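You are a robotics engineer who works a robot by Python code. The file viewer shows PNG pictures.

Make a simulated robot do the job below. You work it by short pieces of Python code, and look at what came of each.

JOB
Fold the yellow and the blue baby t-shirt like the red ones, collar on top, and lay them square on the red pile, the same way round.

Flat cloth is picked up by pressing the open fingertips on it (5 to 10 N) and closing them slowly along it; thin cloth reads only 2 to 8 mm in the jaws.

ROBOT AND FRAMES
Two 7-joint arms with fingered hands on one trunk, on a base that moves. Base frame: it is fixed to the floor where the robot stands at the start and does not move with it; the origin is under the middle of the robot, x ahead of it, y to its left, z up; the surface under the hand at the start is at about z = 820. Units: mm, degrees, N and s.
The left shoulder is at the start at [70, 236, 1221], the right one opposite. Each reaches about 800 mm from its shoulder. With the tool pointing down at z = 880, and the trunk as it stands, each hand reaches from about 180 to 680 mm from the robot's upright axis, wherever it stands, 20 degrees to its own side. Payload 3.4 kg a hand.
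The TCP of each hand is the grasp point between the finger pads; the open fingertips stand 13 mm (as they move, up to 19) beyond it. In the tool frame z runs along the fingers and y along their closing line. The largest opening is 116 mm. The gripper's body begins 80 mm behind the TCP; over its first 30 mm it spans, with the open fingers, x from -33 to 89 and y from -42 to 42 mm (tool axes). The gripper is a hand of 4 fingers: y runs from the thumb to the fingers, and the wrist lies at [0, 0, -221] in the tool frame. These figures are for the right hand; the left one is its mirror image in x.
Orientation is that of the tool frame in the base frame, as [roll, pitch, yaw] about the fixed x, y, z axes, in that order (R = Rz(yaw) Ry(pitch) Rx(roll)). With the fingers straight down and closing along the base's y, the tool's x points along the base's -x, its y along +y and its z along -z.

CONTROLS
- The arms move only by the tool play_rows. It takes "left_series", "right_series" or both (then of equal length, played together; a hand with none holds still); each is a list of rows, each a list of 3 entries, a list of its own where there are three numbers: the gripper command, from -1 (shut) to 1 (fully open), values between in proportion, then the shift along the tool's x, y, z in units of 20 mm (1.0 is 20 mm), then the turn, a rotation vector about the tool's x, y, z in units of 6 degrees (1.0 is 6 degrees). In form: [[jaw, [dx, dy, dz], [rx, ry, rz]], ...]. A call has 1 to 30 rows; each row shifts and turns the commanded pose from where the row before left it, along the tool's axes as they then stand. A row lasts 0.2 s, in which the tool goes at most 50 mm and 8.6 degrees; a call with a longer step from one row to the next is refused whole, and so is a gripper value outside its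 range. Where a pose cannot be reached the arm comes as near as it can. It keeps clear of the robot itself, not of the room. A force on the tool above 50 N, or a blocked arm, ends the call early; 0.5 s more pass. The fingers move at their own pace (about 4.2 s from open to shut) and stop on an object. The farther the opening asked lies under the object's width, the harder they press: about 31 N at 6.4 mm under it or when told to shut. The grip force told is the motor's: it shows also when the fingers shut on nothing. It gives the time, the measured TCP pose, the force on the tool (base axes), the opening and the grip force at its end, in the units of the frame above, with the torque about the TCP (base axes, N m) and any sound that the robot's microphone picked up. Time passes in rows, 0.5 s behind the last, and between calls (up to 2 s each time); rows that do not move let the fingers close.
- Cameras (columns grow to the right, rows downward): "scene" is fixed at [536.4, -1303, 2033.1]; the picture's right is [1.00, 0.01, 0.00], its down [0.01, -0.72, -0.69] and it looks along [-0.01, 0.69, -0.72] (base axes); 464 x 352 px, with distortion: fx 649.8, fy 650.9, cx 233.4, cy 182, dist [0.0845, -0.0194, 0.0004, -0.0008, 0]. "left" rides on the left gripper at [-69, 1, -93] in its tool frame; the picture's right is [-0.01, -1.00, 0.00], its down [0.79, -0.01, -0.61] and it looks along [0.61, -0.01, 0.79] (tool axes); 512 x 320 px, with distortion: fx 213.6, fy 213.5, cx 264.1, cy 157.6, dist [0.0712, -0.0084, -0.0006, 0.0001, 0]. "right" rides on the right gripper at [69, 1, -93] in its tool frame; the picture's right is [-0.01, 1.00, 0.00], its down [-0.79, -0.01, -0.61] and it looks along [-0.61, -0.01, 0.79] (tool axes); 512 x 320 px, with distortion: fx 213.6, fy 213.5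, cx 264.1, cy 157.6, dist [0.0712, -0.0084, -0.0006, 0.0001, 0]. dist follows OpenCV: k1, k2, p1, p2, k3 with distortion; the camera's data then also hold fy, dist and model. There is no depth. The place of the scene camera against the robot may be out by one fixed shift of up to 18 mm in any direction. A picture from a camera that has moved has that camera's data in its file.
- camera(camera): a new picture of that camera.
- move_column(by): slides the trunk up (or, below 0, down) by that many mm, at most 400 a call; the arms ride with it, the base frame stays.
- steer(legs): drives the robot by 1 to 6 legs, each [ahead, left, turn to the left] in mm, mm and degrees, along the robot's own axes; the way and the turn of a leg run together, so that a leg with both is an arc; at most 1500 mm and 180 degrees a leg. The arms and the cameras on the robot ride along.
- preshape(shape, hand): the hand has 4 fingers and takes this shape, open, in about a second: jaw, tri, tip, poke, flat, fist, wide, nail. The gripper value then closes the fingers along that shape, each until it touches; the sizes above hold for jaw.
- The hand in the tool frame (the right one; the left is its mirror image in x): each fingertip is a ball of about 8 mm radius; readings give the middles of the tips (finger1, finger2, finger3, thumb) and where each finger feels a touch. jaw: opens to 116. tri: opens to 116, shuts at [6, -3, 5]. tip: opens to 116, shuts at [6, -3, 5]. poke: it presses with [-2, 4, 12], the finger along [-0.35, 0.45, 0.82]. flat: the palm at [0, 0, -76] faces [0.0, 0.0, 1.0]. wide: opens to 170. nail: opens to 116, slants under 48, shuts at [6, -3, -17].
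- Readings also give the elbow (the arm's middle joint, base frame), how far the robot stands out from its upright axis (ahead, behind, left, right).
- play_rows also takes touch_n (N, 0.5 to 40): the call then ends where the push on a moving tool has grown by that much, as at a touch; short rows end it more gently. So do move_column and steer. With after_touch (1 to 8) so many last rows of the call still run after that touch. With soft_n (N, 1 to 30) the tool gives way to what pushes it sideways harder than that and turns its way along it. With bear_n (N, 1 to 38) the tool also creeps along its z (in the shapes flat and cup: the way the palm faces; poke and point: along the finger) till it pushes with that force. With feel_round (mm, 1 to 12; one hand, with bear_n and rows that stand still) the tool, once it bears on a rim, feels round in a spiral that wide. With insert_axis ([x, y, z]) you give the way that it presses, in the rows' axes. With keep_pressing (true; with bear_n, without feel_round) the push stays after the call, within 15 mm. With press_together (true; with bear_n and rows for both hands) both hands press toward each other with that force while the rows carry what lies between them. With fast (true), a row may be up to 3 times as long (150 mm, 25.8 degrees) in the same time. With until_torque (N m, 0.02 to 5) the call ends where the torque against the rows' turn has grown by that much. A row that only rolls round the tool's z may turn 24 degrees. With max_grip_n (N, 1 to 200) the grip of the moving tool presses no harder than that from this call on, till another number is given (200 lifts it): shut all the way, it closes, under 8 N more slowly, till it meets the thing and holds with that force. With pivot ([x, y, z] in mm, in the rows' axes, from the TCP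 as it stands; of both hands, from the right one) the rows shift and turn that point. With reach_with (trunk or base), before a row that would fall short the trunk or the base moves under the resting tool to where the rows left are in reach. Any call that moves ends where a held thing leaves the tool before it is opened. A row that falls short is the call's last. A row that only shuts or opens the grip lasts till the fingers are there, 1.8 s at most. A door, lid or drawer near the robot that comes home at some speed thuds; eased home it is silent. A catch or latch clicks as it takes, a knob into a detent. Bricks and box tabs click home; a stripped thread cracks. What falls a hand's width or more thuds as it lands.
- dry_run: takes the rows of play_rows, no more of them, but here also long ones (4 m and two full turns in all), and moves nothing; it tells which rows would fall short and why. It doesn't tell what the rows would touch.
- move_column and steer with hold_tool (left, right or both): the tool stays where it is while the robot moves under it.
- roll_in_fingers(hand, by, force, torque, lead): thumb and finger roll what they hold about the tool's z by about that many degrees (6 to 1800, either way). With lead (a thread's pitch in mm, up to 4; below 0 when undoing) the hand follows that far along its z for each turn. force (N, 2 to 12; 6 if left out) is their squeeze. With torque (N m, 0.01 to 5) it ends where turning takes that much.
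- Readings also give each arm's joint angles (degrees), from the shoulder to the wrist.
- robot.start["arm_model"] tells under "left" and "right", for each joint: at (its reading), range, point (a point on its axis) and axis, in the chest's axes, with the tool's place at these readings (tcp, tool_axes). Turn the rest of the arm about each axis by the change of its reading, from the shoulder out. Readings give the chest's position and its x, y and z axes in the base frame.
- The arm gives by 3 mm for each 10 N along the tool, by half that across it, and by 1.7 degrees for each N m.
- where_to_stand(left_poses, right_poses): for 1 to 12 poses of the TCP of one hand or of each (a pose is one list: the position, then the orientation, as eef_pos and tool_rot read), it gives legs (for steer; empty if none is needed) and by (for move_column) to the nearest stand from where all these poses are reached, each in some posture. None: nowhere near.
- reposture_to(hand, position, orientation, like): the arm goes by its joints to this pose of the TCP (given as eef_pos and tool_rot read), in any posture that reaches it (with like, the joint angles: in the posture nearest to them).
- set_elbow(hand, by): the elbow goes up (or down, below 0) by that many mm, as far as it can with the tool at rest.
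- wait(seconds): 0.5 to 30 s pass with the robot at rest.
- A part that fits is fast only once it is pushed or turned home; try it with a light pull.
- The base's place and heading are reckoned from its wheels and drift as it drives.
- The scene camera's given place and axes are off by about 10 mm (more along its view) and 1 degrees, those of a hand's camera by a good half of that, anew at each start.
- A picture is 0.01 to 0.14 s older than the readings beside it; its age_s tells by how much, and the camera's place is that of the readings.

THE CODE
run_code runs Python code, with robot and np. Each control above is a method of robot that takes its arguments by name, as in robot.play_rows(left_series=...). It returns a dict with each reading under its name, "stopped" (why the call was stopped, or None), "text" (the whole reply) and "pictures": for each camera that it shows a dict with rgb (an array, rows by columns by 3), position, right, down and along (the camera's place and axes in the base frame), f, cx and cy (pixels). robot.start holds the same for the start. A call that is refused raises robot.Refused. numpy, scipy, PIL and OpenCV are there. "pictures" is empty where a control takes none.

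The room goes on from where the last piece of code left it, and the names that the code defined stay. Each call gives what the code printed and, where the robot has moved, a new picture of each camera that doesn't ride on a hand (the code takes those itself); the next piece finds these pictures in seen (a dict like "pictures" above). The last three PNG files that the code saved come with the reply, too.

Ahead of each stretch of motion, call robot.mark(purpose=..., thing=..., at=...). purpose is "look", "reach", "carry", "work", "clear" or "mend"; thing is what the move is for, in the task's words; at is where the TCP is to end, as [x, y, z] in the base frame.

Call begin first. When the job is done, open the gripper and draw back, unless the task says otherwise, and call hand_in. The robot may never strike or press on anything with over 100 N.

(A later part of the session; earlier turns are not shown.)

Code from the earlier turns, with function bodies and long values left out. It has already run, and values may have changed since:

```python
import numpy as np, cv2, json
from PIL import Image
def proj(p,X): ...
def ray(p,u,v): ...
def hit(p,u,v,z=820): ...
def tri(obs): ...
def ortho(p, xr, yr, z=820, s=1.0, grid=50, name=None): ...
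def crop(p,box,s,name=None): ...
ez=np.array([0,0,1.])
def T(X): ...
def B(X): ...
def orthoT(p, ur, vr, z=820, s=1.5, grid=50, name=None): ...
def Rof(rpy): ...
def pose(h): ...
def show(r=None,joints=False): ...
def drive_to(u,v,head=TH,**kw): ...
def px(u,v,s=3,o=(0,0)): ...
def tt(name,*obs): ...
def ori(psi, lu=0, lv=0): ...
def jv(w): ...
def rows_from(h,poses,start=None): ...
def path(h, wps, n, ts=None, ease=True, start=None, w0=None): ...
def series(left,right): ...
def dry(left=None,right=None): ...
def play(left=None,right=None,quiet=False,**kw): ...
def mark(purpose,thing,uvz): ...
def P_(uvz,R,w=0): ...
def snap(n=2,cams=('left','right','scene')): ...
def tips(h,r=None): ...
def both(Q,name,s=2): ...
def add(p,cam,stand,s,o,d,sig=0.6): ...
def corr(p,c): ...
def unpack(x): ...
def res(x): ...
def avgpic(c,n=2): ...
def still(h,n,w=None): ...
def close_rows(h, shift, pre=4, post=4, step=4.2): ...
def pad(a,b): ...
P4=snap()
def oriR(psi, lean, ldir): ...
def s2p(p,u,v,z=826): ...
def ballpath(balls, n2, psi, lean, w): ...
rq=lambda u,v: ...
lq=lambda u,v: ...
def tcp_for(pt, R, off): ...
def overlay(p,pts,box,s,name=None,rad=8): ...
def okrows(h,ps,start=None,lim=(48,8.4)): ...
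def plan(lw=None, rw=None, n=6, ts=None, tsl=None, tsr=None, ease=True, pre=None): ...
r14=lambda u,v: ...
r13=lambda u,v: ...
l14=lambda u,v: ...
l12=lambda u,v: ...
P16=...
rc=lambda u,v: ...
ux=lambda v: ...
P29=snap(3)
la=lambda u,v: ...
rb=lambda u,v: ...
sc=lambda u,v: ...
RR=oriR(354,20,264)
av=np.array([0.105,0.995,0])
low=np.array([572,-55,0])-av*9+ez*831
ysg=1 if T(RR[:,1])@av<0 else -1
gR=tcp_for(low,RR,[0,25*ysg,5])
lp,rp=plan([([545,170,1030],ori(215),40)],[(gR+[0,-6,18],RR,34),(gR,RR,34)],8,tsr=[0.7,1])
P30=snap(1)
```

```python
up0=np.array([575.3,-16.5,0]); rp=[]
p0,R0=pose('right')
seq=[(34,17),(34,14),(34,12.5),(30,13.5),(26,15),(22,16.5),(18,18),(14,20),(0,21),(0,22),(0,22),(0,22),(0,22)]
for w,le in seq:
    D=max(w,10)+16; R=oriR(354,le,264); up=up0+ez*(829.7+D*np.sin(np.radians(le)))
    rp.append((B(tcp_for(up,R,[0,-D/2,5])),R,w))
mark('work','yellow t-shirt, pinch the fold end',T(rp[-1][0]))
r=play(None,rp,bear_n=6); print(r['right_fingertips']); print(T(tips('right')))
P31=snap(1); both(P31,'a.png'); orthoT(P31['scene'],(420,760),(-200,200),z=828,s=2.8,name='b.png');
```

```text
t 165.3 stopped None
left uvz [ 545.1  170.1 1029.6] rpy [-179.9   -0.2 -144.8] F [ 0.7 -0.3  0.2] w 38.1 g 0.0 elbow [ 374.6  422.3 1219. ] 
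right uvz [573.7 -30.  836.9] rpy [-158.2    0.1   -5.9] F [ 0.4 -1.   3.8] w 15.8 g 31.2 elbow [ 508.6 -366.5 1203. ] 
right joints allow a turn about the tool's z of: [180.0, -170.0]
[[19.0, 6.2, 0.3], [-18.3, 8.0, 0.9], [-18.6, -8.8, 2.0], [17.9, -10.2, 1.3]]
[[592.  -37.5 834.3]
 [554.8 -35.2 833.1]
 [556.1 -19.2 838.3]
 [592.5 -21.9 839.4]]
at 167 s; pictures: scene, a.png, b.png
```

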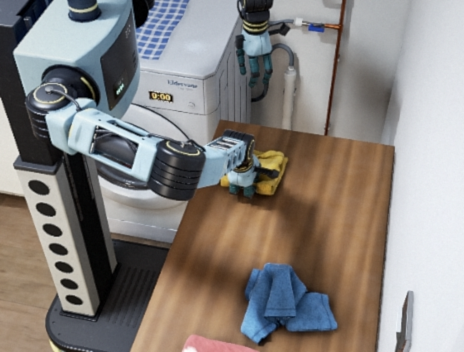

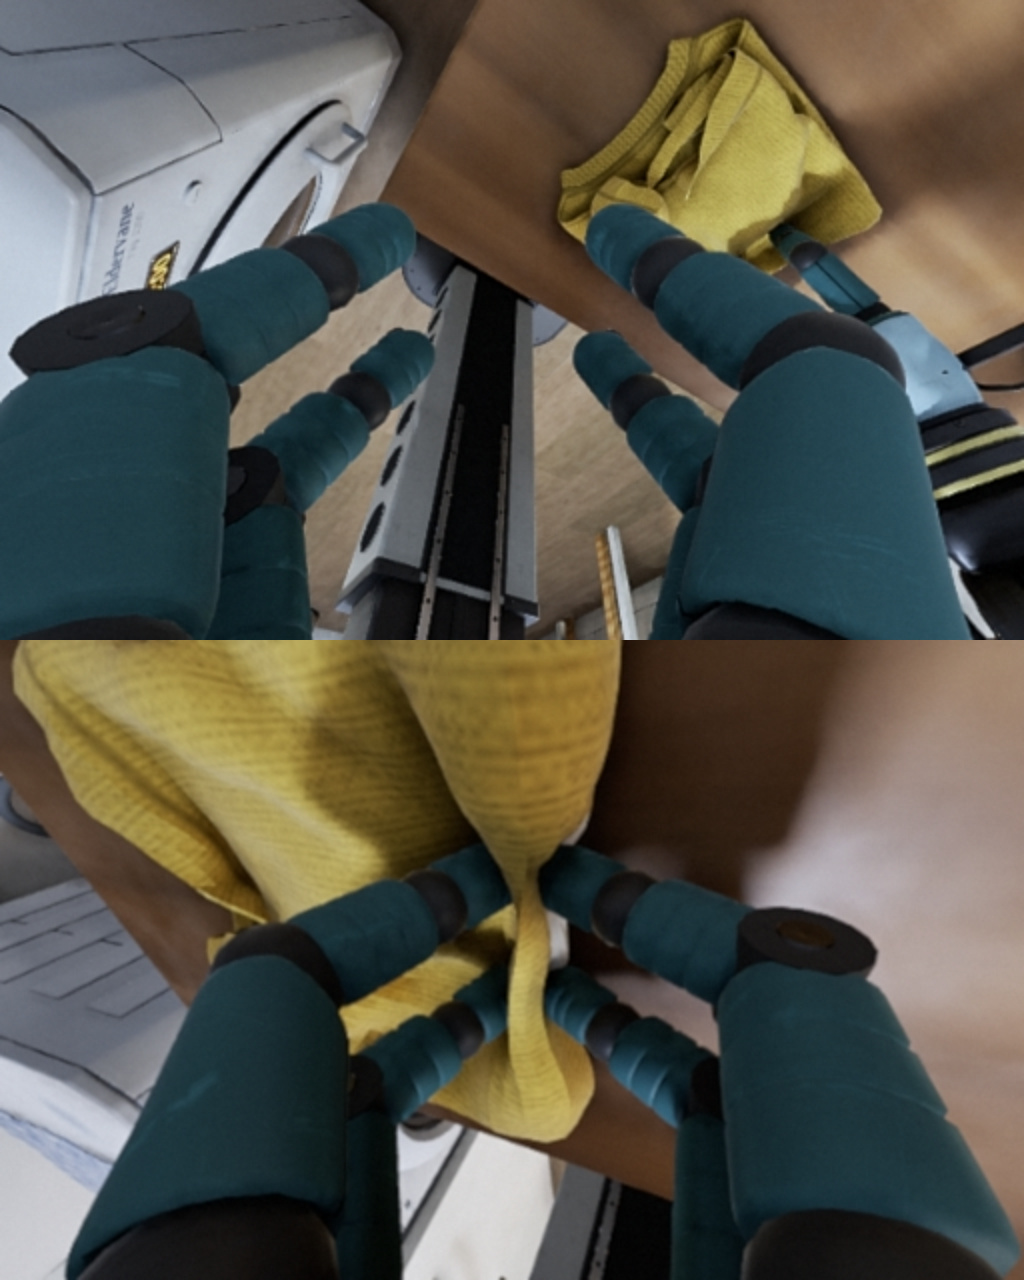

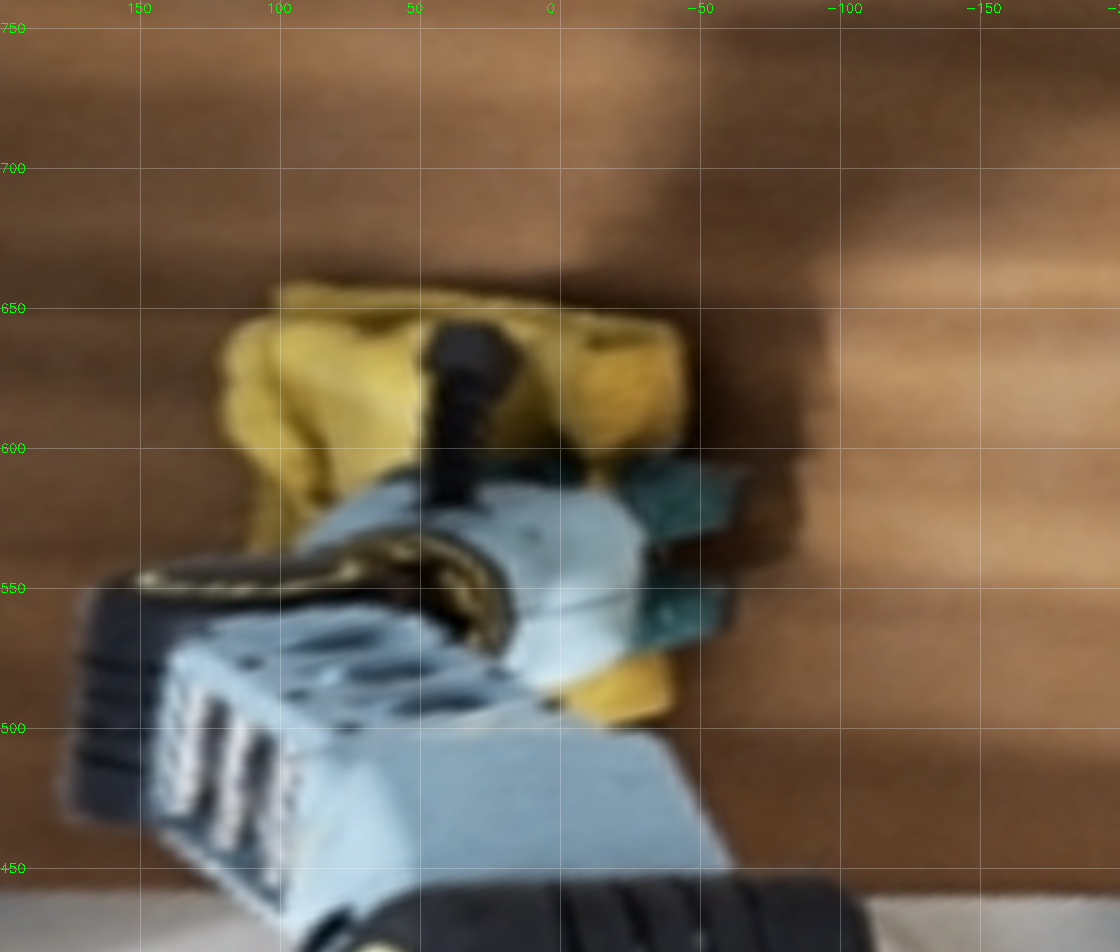

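```python
wr=[([575,-18,900],oriR(354,20,264),0),([578,15,985],oriR(354,8,264),0),([582,10,1055],ori(362),0),([610,-200,1080],ori(405),0),([665,-500,1075],ori(446.5),0)]
_,rp=plan(None,wr,26,ts=[0.16,0.32,0.46,0.72,1])
mark('carry','yellow t-shirt to the red pile',wr[-1][0])
print(len(rp)); r=dry(None,rp+[P_([680,-555,1020],ori(446.5)),P_([600,-553,940],oriR(446.5,30,176.5)),P_([555,-551,880],oriR(446.5,50,176.5))])
if 'every row' in r['text']:
    r=play(None,rp[:13]); print(r['right_fingertips'])
    P32=snap(1); both(P32,'a.png'); crop(P32['scene'],(170,20,330,220),5,'b.png')
```

```text
28
right_series 31 max step 113.15476127852509 29.999999999999993
Traceback (most recent call last):
  File "code60", line 5, in <module>
    print(len(rp)); r=dry(None,rp+[P_([680,-555,1020],ori(446.5)),P_([600,-553,940],oriR(446.5,30,176.5)),P_([555,-551,880],oriR(446.5,50,176.5))])
                      ~~~^^^^^^^^^^^^^^^^^^^^^^^^^^^^^^^^^^^^^^^^^^^^^^^^^^^^^^^^^^^^^^^^^^^^^^^^^^^^^^^^^^^^^^^^^^^^^^^^^^^^^^^^^^^^^^^^^^^^^^^^^^
  File "code7", line 37, in dry
    r=robot.dry_run(**a); print(r['text']); return r
Refused: the rows must be a list of 1 to 30 entries
at 167 s; pictures: none, as the robot has not moved
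```

```python
r=dry(None,rp[1::2]+[P_([680,-555,1020],ori(446.5)),P_([600,-553,940],oriR(446.5,30,176.5)),P_([555,-551,880],oriR(446.5,50,176.5))])
if 'every row' in r['text']:
    r=play(None,rp[:14]); print(r['right_fingertips'])
    P32=snap(1); both(P32,'a.png'); crop(P32['scene'],(170,20,330,220),5,'b.png')
```

```text
right_series 17 max step 113.15476127852509 29.999999999999993
right hand would fall short: row 15 (row 15: joint 7 at its end (1 is at the shoulder); short by 16.0 mm and 0.0 degrees; another posture of the arm reaches the last pose; with reach_with the robot looks for a place from which the rows are in reach)
right fingertips at the last pose, as now bent (base frame): [[428.0, -641.0, 883.0], [420.0, -678.0, 884.0], [410.0, -675.0, 871.0], [420.0, -639.0, 870.0]]
at 171 s; pictures: scene
```

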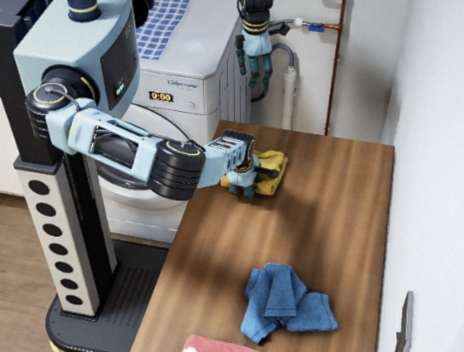

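```python
r=play(None,rp[:15]); print(r['right_fingertips'])
P32=snap(1); both(P32,'a.png'); crop(P32['scene'],(170,20,330,220),5,'b.png');
```

```text
t 177.2 stopped None
left uvz [ 545.2  170.4 1029.4] rpy [-179.9   -0.2 -144.8] F [ 0.2 -0.3  0.6] w 38.1 g 0.1 elbow [ 374.6  422.3 1219. ] 
right uvz [ 588.7  -28.  1066.5] rpy [179.8   0.   16.3] F [ 0.4 -0.  -0.6] w 15.3 g 31.1 elbow [ 501.2 -320.  1316. ] 
right joints allow a turn about the tool's z of: [230.0, -140.0]
[[19.0, 6.2, 0.3], [-18.3, 8.0, 0.9], [-18.9, -8.3, 1.4], [19.3, -10.5, 1.9]]
at 179 s; pictures: scene, a.png, b.png
```

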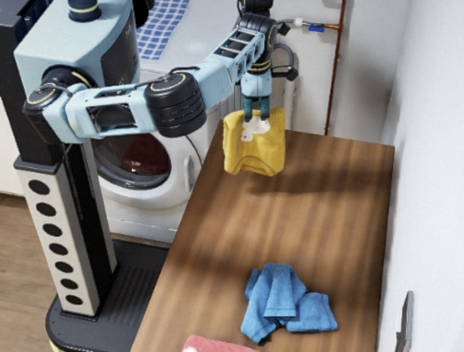

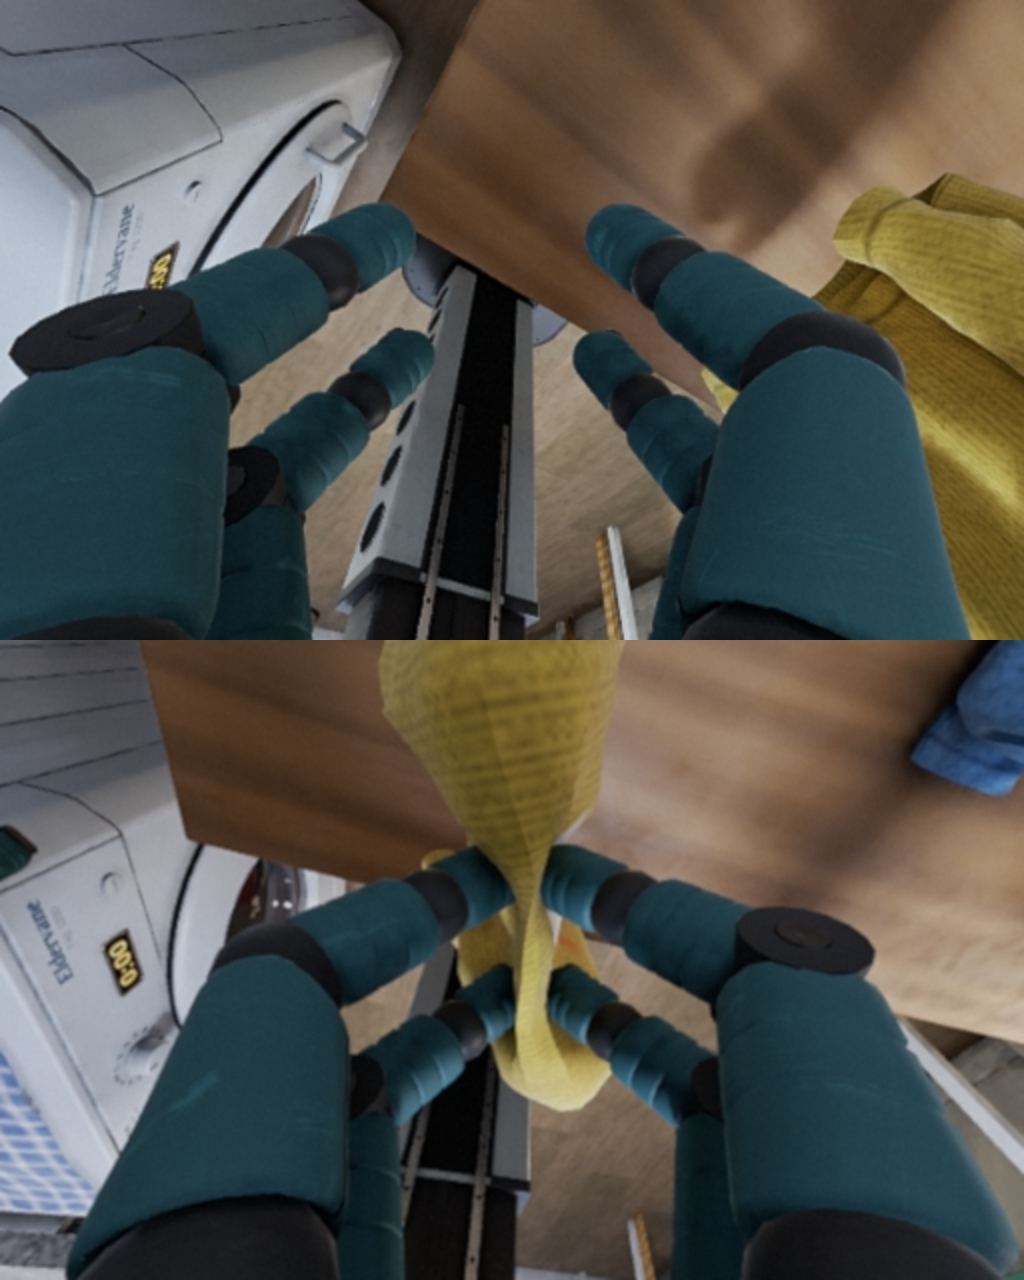

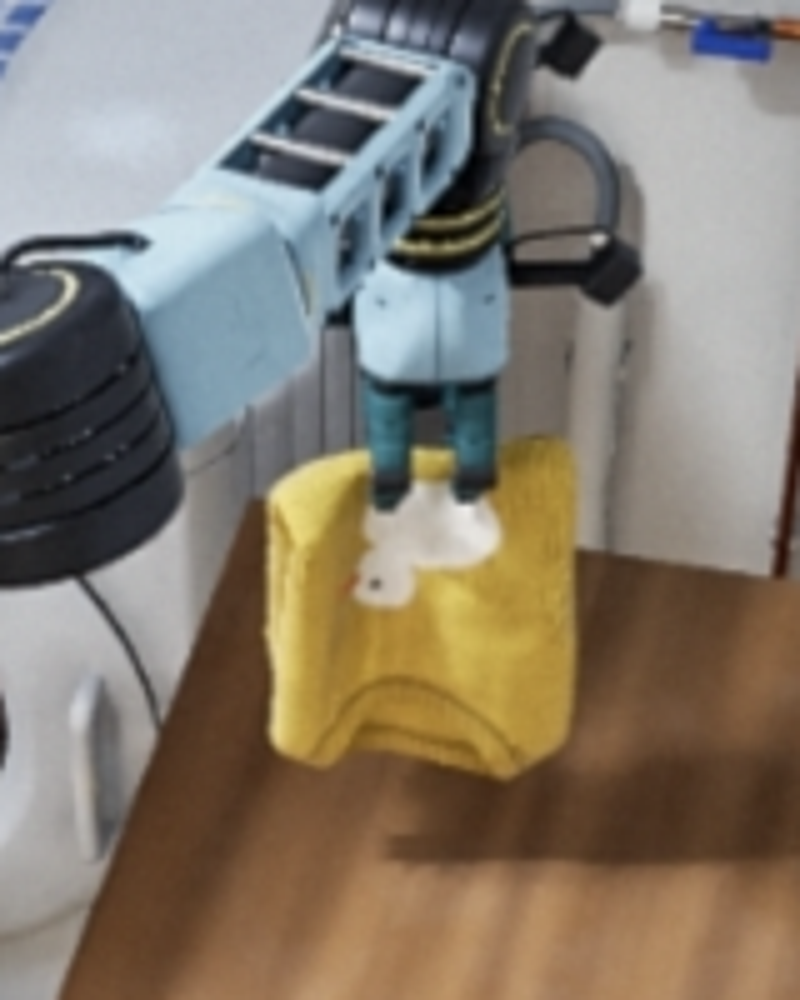

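```python
for z in (0,200,350): print(z,[T(hit(P4['left'],*px(*q,2),z))[:2] for q in ((495,205),(545,90),(580,40),(440,315))])
print('base front',T(hit(P4['left'],*px(470,110,2),200)),T(hit(P4['left'],*px(440,180,2),200)))
tt('rim',(P4['left'],px(548,85,2)),(P16['left'],px(612,25,2)))
```

```text
0 [array([ 540.2, -221.2]), array([509.3,  31.3]), array([519.5, 130.7]), array([ 567.7, -572. ])]
200 [array([ 511.3, -145.4]), array([486.9,  53.6]), array([494.9, 131.9]), array([ 532.9, -421.8])]
350 [array([489.5, -88.6]), array([470.1,  70.2]), array([476.5, 132.7]), array([ 506.8, -309.1])]
base front [402.5 -32.5 200. ] [ 409.  -157.7  200. ]
rim [449.8  94.1 515.3] [2.1 2.1]
at 179 s; pictures: none, as the robot has not moved
```

```python
mark('carry','yellow t-shirt to the red pile',[700,-560,1060])
r=drive_to(170,-240,head=-12.3); show()
RP=ori(446.5)
lp,rp=plan([([590,-250,1020],ori(265,0,10),40)],[([700,-560,1060],RP,0)],12)
r=dry(lp+[lp[-1]]*3,rp+[P_([680,-555,1020],ori(446.5)),P_([600,-553,940],oriR(446.5,30,176.5)),P_([555,-551,880],oriR(446.5,50,176.5))])
if 'every row' in r['text']:
    play(lp,rp)
    P33=snap(2); both(P33,'a.png'); orthoT(P33['left'],(480,800),(-720,-400),z=857,s=3,name='b.png'); crop(P33['scene'],(170,160,400,352),4,'c.png')
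```

```text
leg [-3.6719022011748805, -186.78560131191637, -0.5] now [ 172.3 -240.3    0. ] -12.5
t 182.0 stopped None
left uvz [ 545.7  -18.8 1029.3] rpy [-179.8   -0.2 -145.4] F [-0.  -0.4  0.6] w 38.1 g 0.1 elbow [ 377.1  233.2 1219. ] 
right uvz [ 587.3 -217.4 1066.9] rpy [179.7   0.   15.8] F [ 0.7 -0.  -0.5] w 15.1 g 31.1 elbow [ 497.6 -509.4 1316. ] 
left_series 15 max step 25.607952676518423 5.565818163870848
right_series 15 max step 113.15476127852509 29.999999999999993
right hand would fall short: row 15 (row 15: joint 3, 5 at its end (1 is at the shoulder); short by 35.0 mm and 10.0 degrees; another posture of the arm reaches the last pose; with reach_with the robot looks for a place from which the rows are in reach)
left fingertips at the last pose, as now bent (base frame): [[501.0, -349.0, 1011.0], [489.0, -385.0, 1018.0], [542.0, -401.0, 1019.0], [553.0, -366.0, 1012.0]]
right fingertips at the last pose, as now bent (base frame): [[430.0, -643.0, 884.0], [421.0, -680.0, 885.0], [411.0, -677.0, 872.0], [421.0, -641.0, 870.0]]
at 183 s; pictures: scene
```

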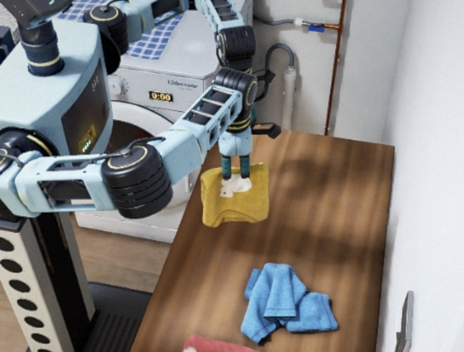

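```python
play(lp,rp); show(joints=True)
P33=snap(2); both(P33,'a.png'); orthoT(P33['left'],(480,800),(-720,-400),z=857,s=3,name='b.png'); crop(P33['scene'],(170,160,400,352),4,'c.png');
```

```text
t 189.0 stopped None
left uvz [ 589.9 -251.2 1020.4] rpy [-179.2   -9.7  -95.1] F [ 0.6 -0.6  1.5] w 38.1 g 0.0 elbow [ 501.9   78.8 1208. ] 
right uvz [ 700.2 -561.3 1059.2] rpy [-180.    -0.1   86.7] F [ 0.3 -0.1 -0.8] w 14.8 g 31.2 elbow [ 418.2 -685.1 1270. ] 
left joints allow a turn about the tool's z of: [240.0, -100.0]
right joints allow a turn about the tool's z of: [320.0, -20.0]
t 189.0 stopped None
left uvz [ 589.9 -251.2 1020.4] rpy [-179.2   -9.7  -95.1] F [ 0.6 -0.6  1.5] w 38.1 g 0.0 elbow [ 501.9   78.8 1208. ] [84.8, 23.7, -82.4, 103.6, -91.7, 86.7, 74.3]
right uvz [ 700.2 -561.3 1059.2] rpy [-180.    -0.1   86.7] F [ 0.3 -0.1 -0.8] w 14.8 g 31.2 elbow [ 418.2 -685.1 1270. ] [105.3, 54.8, -101.8, 84.9, -81.4, 91.4, -147.3]
at 190 s; pictures: scene, a.png, b.png, c.png
```

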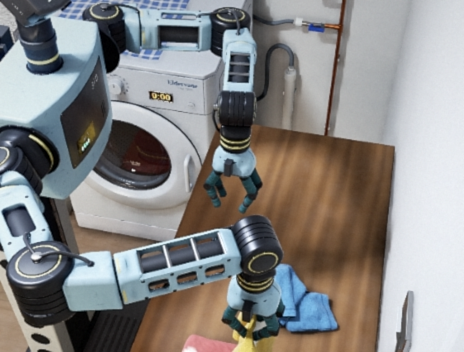

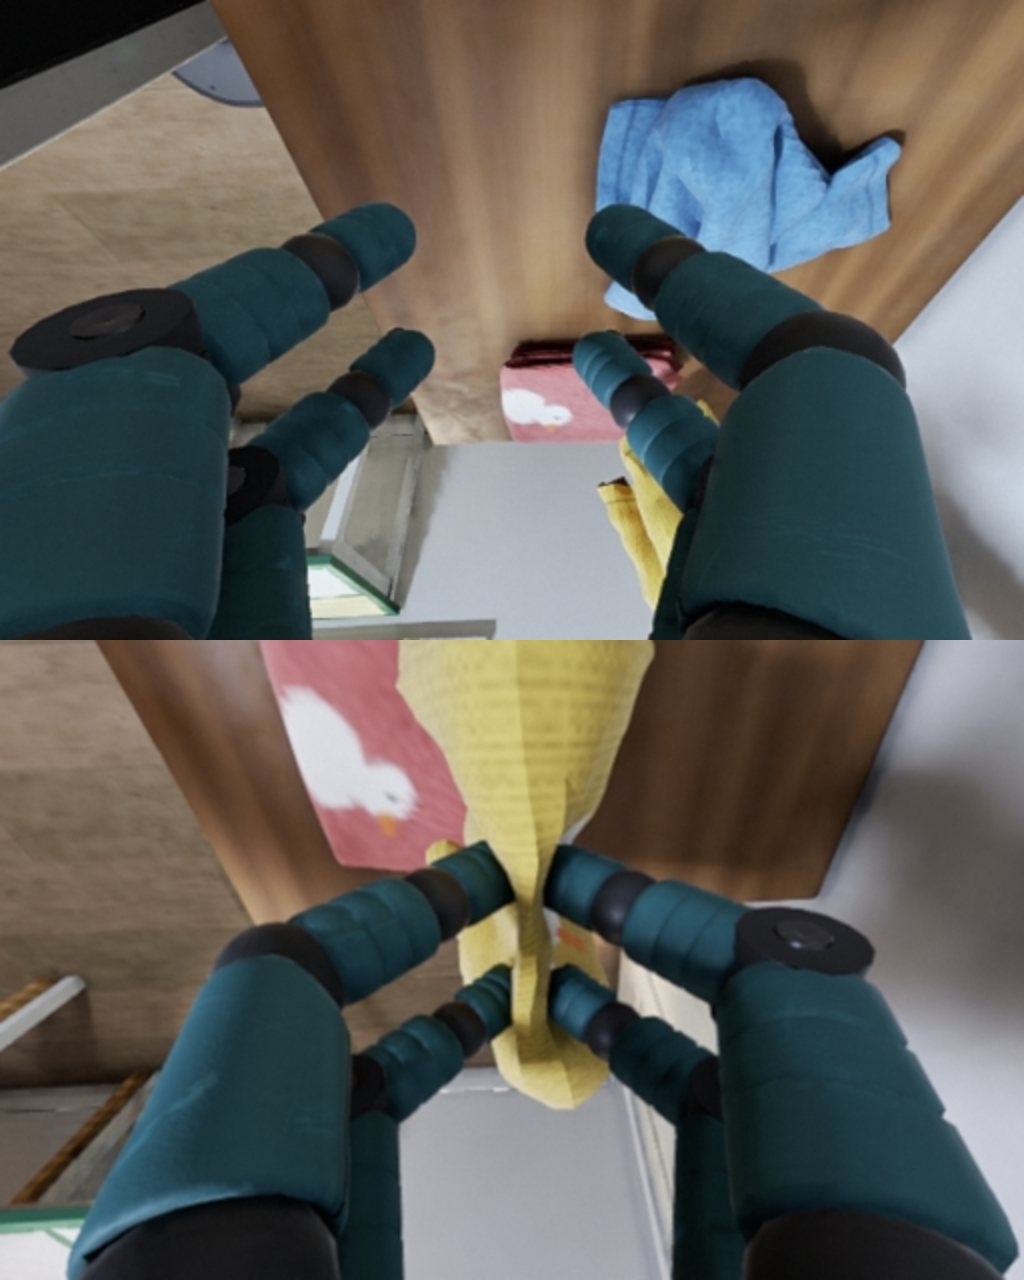

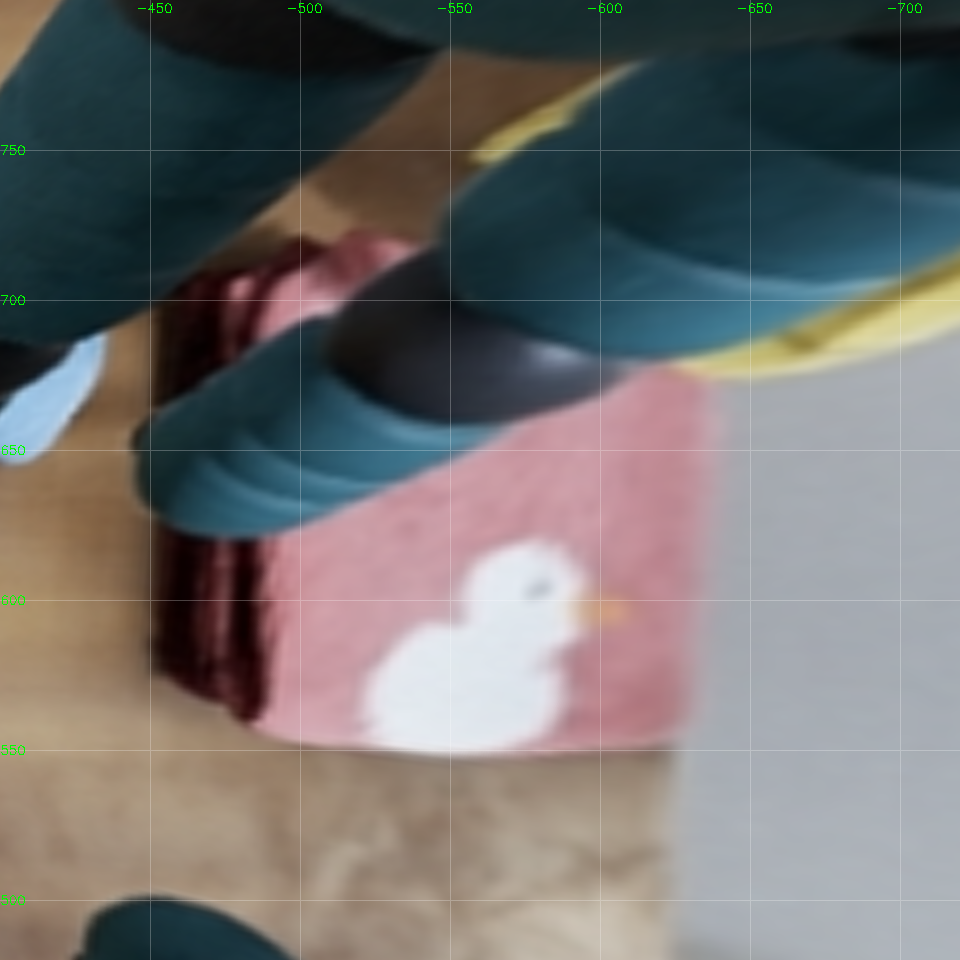

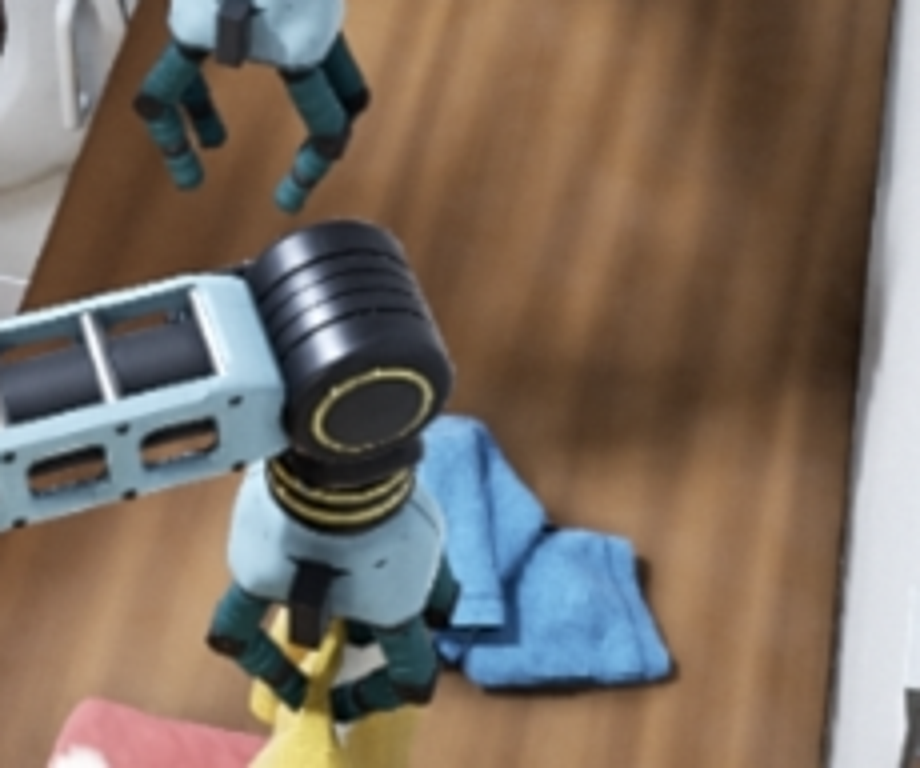

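```python
tt('eye',(P33['left'],px(553,416,2)),(P33['right'],px(397,158,2))); tt('beak',(P33['left'],px(553,432,2)),(P33['right'],px(388,195,2)))
print(T(hit(P33['right'],*px(337,223,2),855)))
def layp(le,dl): 
    return [([703,-566,1035],oriR(444.5,le*.7,dl),0),([672,-564,1000],oriR(444.5,le*.85,dl),0),([622,-561,962],oriR(444.5,le*.95,dl),0),([582,-559,915],oriR(444.5,le,dl),0),([556,-557.5,876],oriR(444.5,le,dl),0)]
for le,dl in ((42,174.5),(36,174.5)):
    _,rp=plan(None,layp(le,dl),20); r=robot.dry_run(**series(None,rp)); print(le,dl,r['text'].split('\n')[0])
    if 'every' in r['text']: break
```

```text
eye [ 601.9 -583.3  851.4] [2.2 2.2]
beak [ 596.9 -603.1  861.6] [2.1 2.1]
[ 548.9 -625.3  855. ]
42 174.5 right hand would fall short: row 16, 17, 18, 19 (row 16: joint 3, 5 at its end (1 is at the shoulder); short by 7.0 mm and 0.0 degrees; another posture of the arm reaches the last pose; with reach_with the robot looks for a place from which the rows are in reach)
36 174.5 every row is in reach
at 190 s; pictures: scene
```

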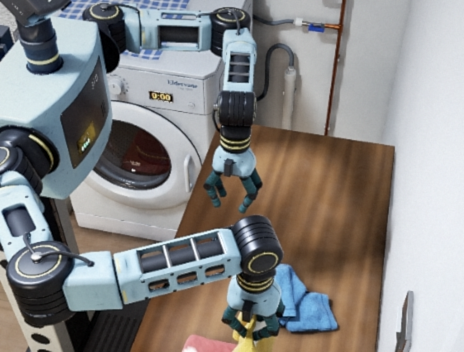

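```python
mark('carry','yellow t-shirt onto the red pile',[556,-557.5,876])
lp,rp=plan([([655,-275,985],ori(268,0,12),70)],[([700,-566,1022],oriR(444.5,30,174.5),0)],8)
play(lp,rp)
P34=snap(2); both(P34,'a.png'); crop(P34['left'],(170,130,360,320),6,'b.png');
def sideview(p,v,ur,zr,s=4,name=None,grid=20):
    us=np.arange(ur[0],ur[1],1/s); zs=np.arange(zr[1],zr[0],-1/s); UU,ZZ=np.meshgrid(us,zs)
    uv=proj(p,B(np.stack([UU,np.full_like(UU,v),ZZ],-1))).astype(np.float32); im=np.ascontiguousarray(cv2.remap(p['rgb'],uv[...,0],uv[...,1],cv2.INTER_CUBIC)); ov=im.copy()
    U=range(int(np.ceil(ur[0]/grid)*grid),int(ur[1]),grid); Z=range(int(np.ceil(zr[0]/grid)*grid),int(zr[1]),grid)
    for u in U: cv2.line(ov,(int((u-ur[0])*s),0),(int((u-ur[0])*s),im.shape[0]),(255,255,255),1)
    for z in Z: cv2.line(ov,(0,int((zr[1]-z)*s)),(im.shape[1],int((zr[1]-z)*s)),(255,255,255),1)
    im=cv2.addWeighted(ov,.25,im,.75,0)
    for u in U: cv2.putText(im,str(u),(int((u-ur[0])*s)-12,12),0,.42,(0,255,0),1)
    for z in Z: cv2.putText(im,str(z),(0,int((zr[1]-z)*s)+4),0,.42,(0,255,0),1)
    if name: Image.fromarray(im).save(name)
    return im
sideview(P34['left'],-495,(530,790),(810,1060),name='c.png');
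```

```text
t 192.5 stopped None
left uvz [ 654.9 -275.   984.7] rpy [-179.7  -11.8  -92.2] F [ 0.3 -0.   1.2] w 71.0 g 0.0 elbow [ 510.5   40.8 1188. ] 
right uvz [ 700.5 -566.2 1021.8] rpy [150.   -0.2  84.6] F [ 1.1 -0.3 -0.3] w 14.5 g 31.1 elbow [ 341.  -734.1 1235. ] 
left joints allow a turn about the tool's z of: [230.0, -110.0]
right joints allow a turn about the tool's z of: [300.0, -40.0]
at 193 s; pictures: scene, a.png, b.png, c.png
```

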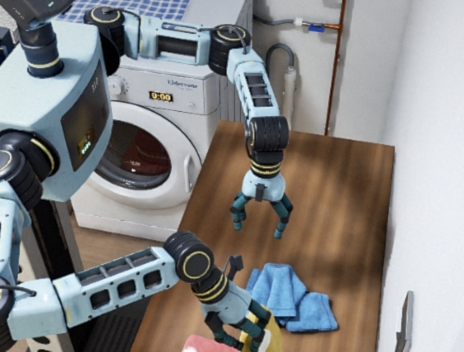

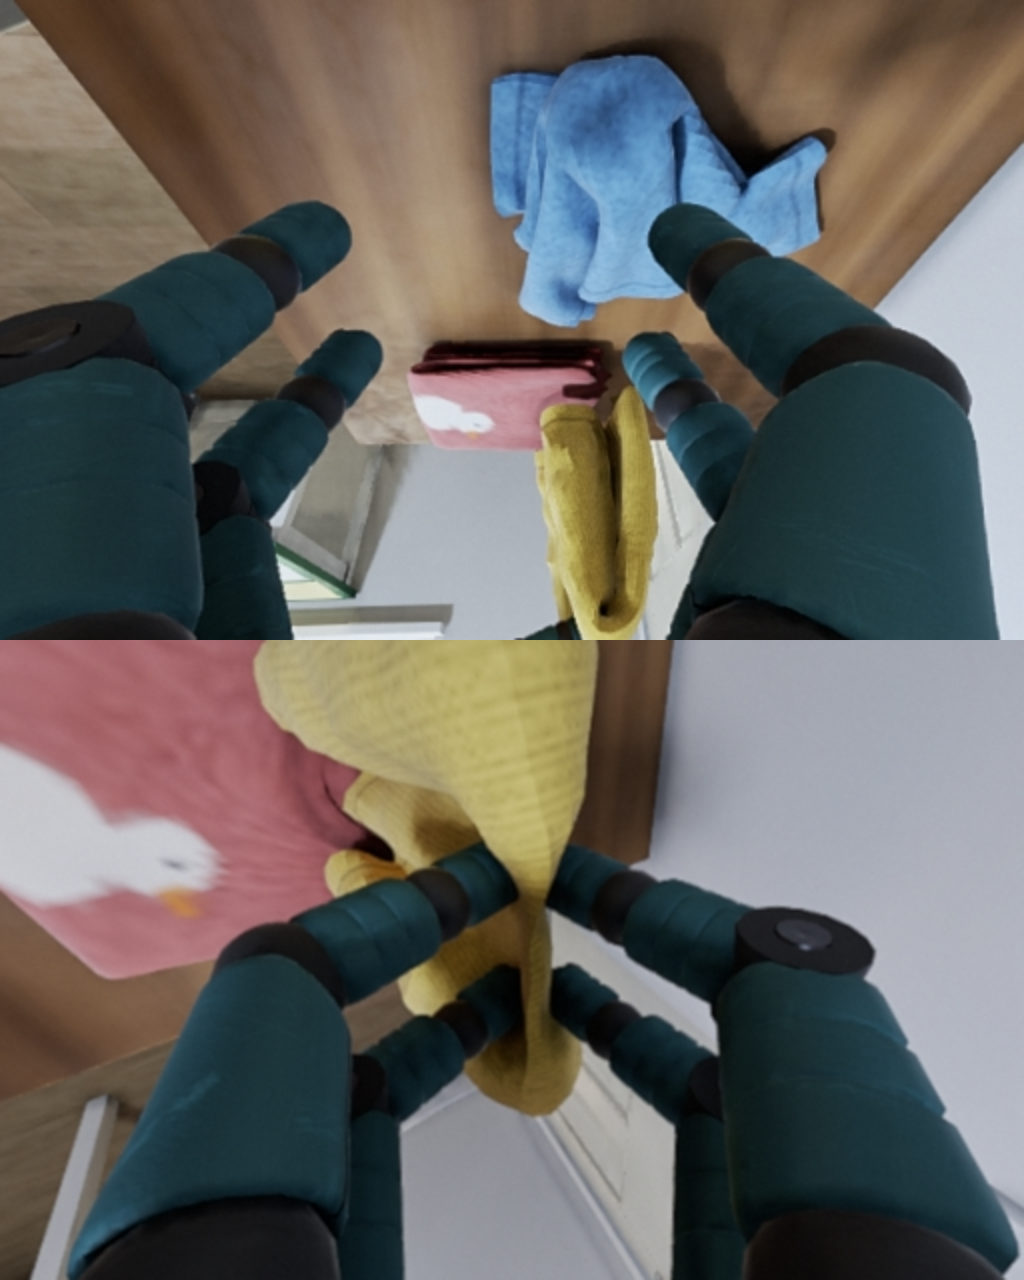

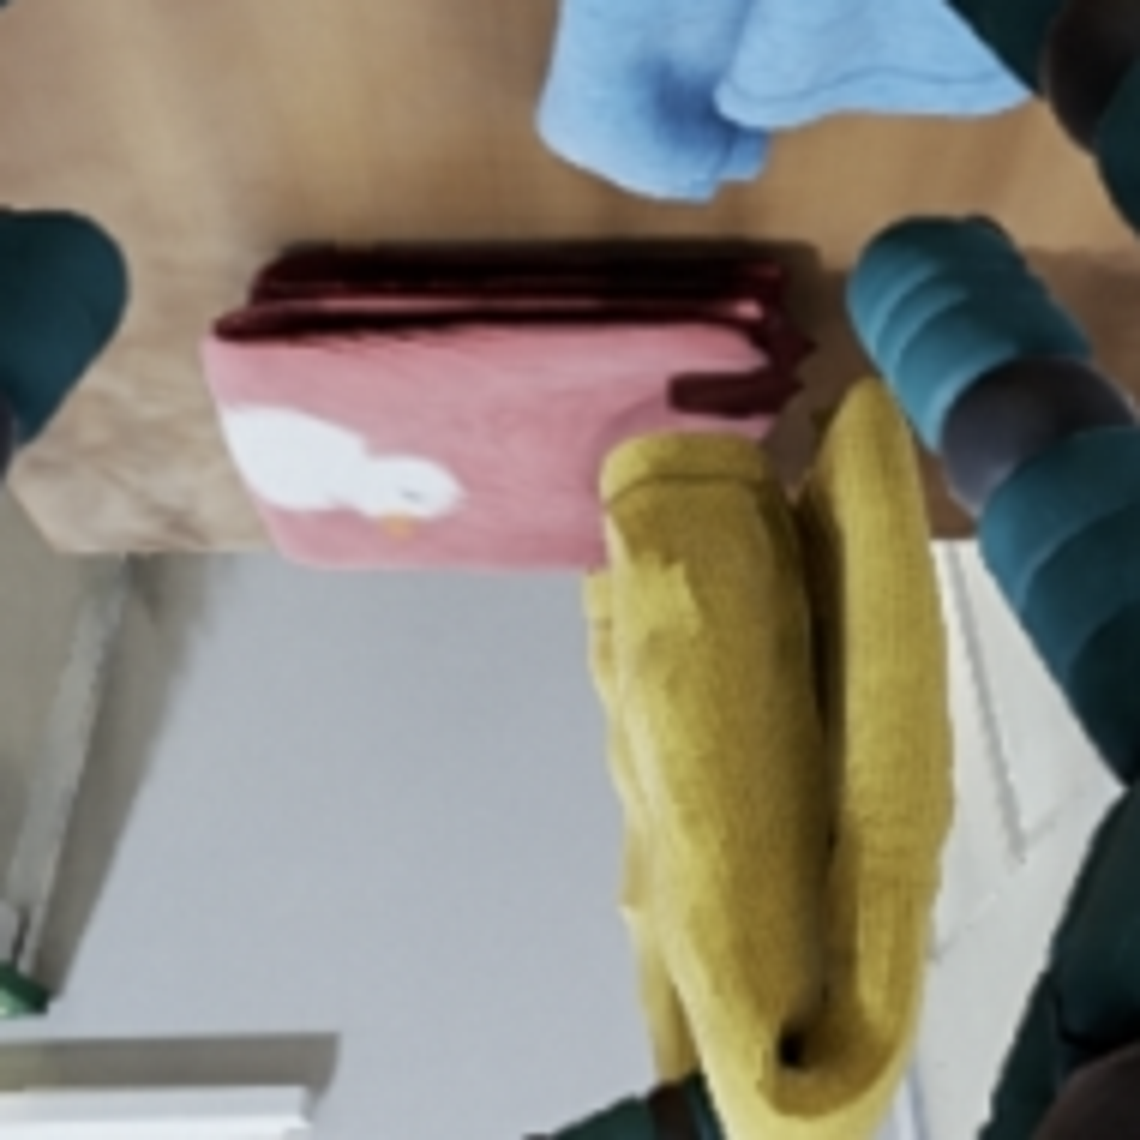

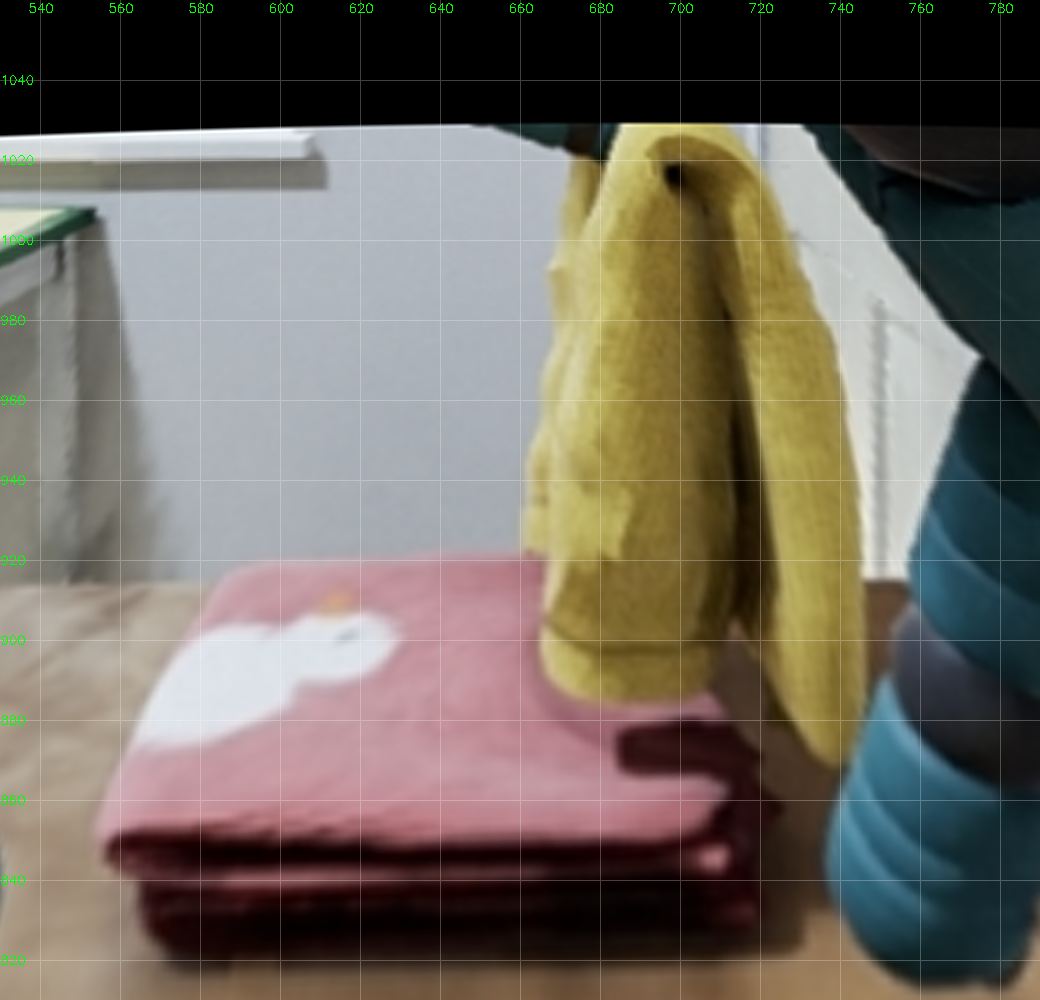

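```python
wr=[([u,-557.5-0.06*(u-556),z],oriR(444.5,le,174.5),0) for u,z,le in ((720,1000,30),(690,994,31),(650,987,33),(610,967,35),(579,935,36),(561,902,36),(556,879,36))]
_,rp=plan(None,wr,20); r=dry(None,rp)
if 'every row' in r['text']:
    play(None,rp)
    P35=snap(2); both(P35,'a.png'); sideview(P35['left'],-495,(510,790),(810,960),name='b.png'); orthoT(P35['left'],(480,800),(-720,-400),z=875,s=3,name='c.png');
```

```text
right_series 20 max step 16.755574773661618 0.7700011471981334
every row is in reach
right fingertips at the last pose, as now bent (base frame): [[431.0, -650.0, 882.0], [421.0, -686.0, 882.0], [408.0, -682.0, 873.0], [419.0, -646.0, 871.0]]
t 197.4 stopped None
left uvz [ 655.6 -275.1  985. ] rpy [-179.7  -12.1  -92.2] F [0.1 0.2 1.5] w 71.0 g 0.1 elbow [ 510.2   41.8 1187. ] 
right uvz [ 554.7 -557.7  879. ] rpy [144.    0.   84.2] F [ 1.5 -0.2  0.7] w 14.5 g 31.2 elbow [ 253.8 -751.7 1203. ] 
right joints allow a turn about the tool's z of: [270.0, -70.0]
at 198 s; pictures: scene, a.png, b.png, c.png
```

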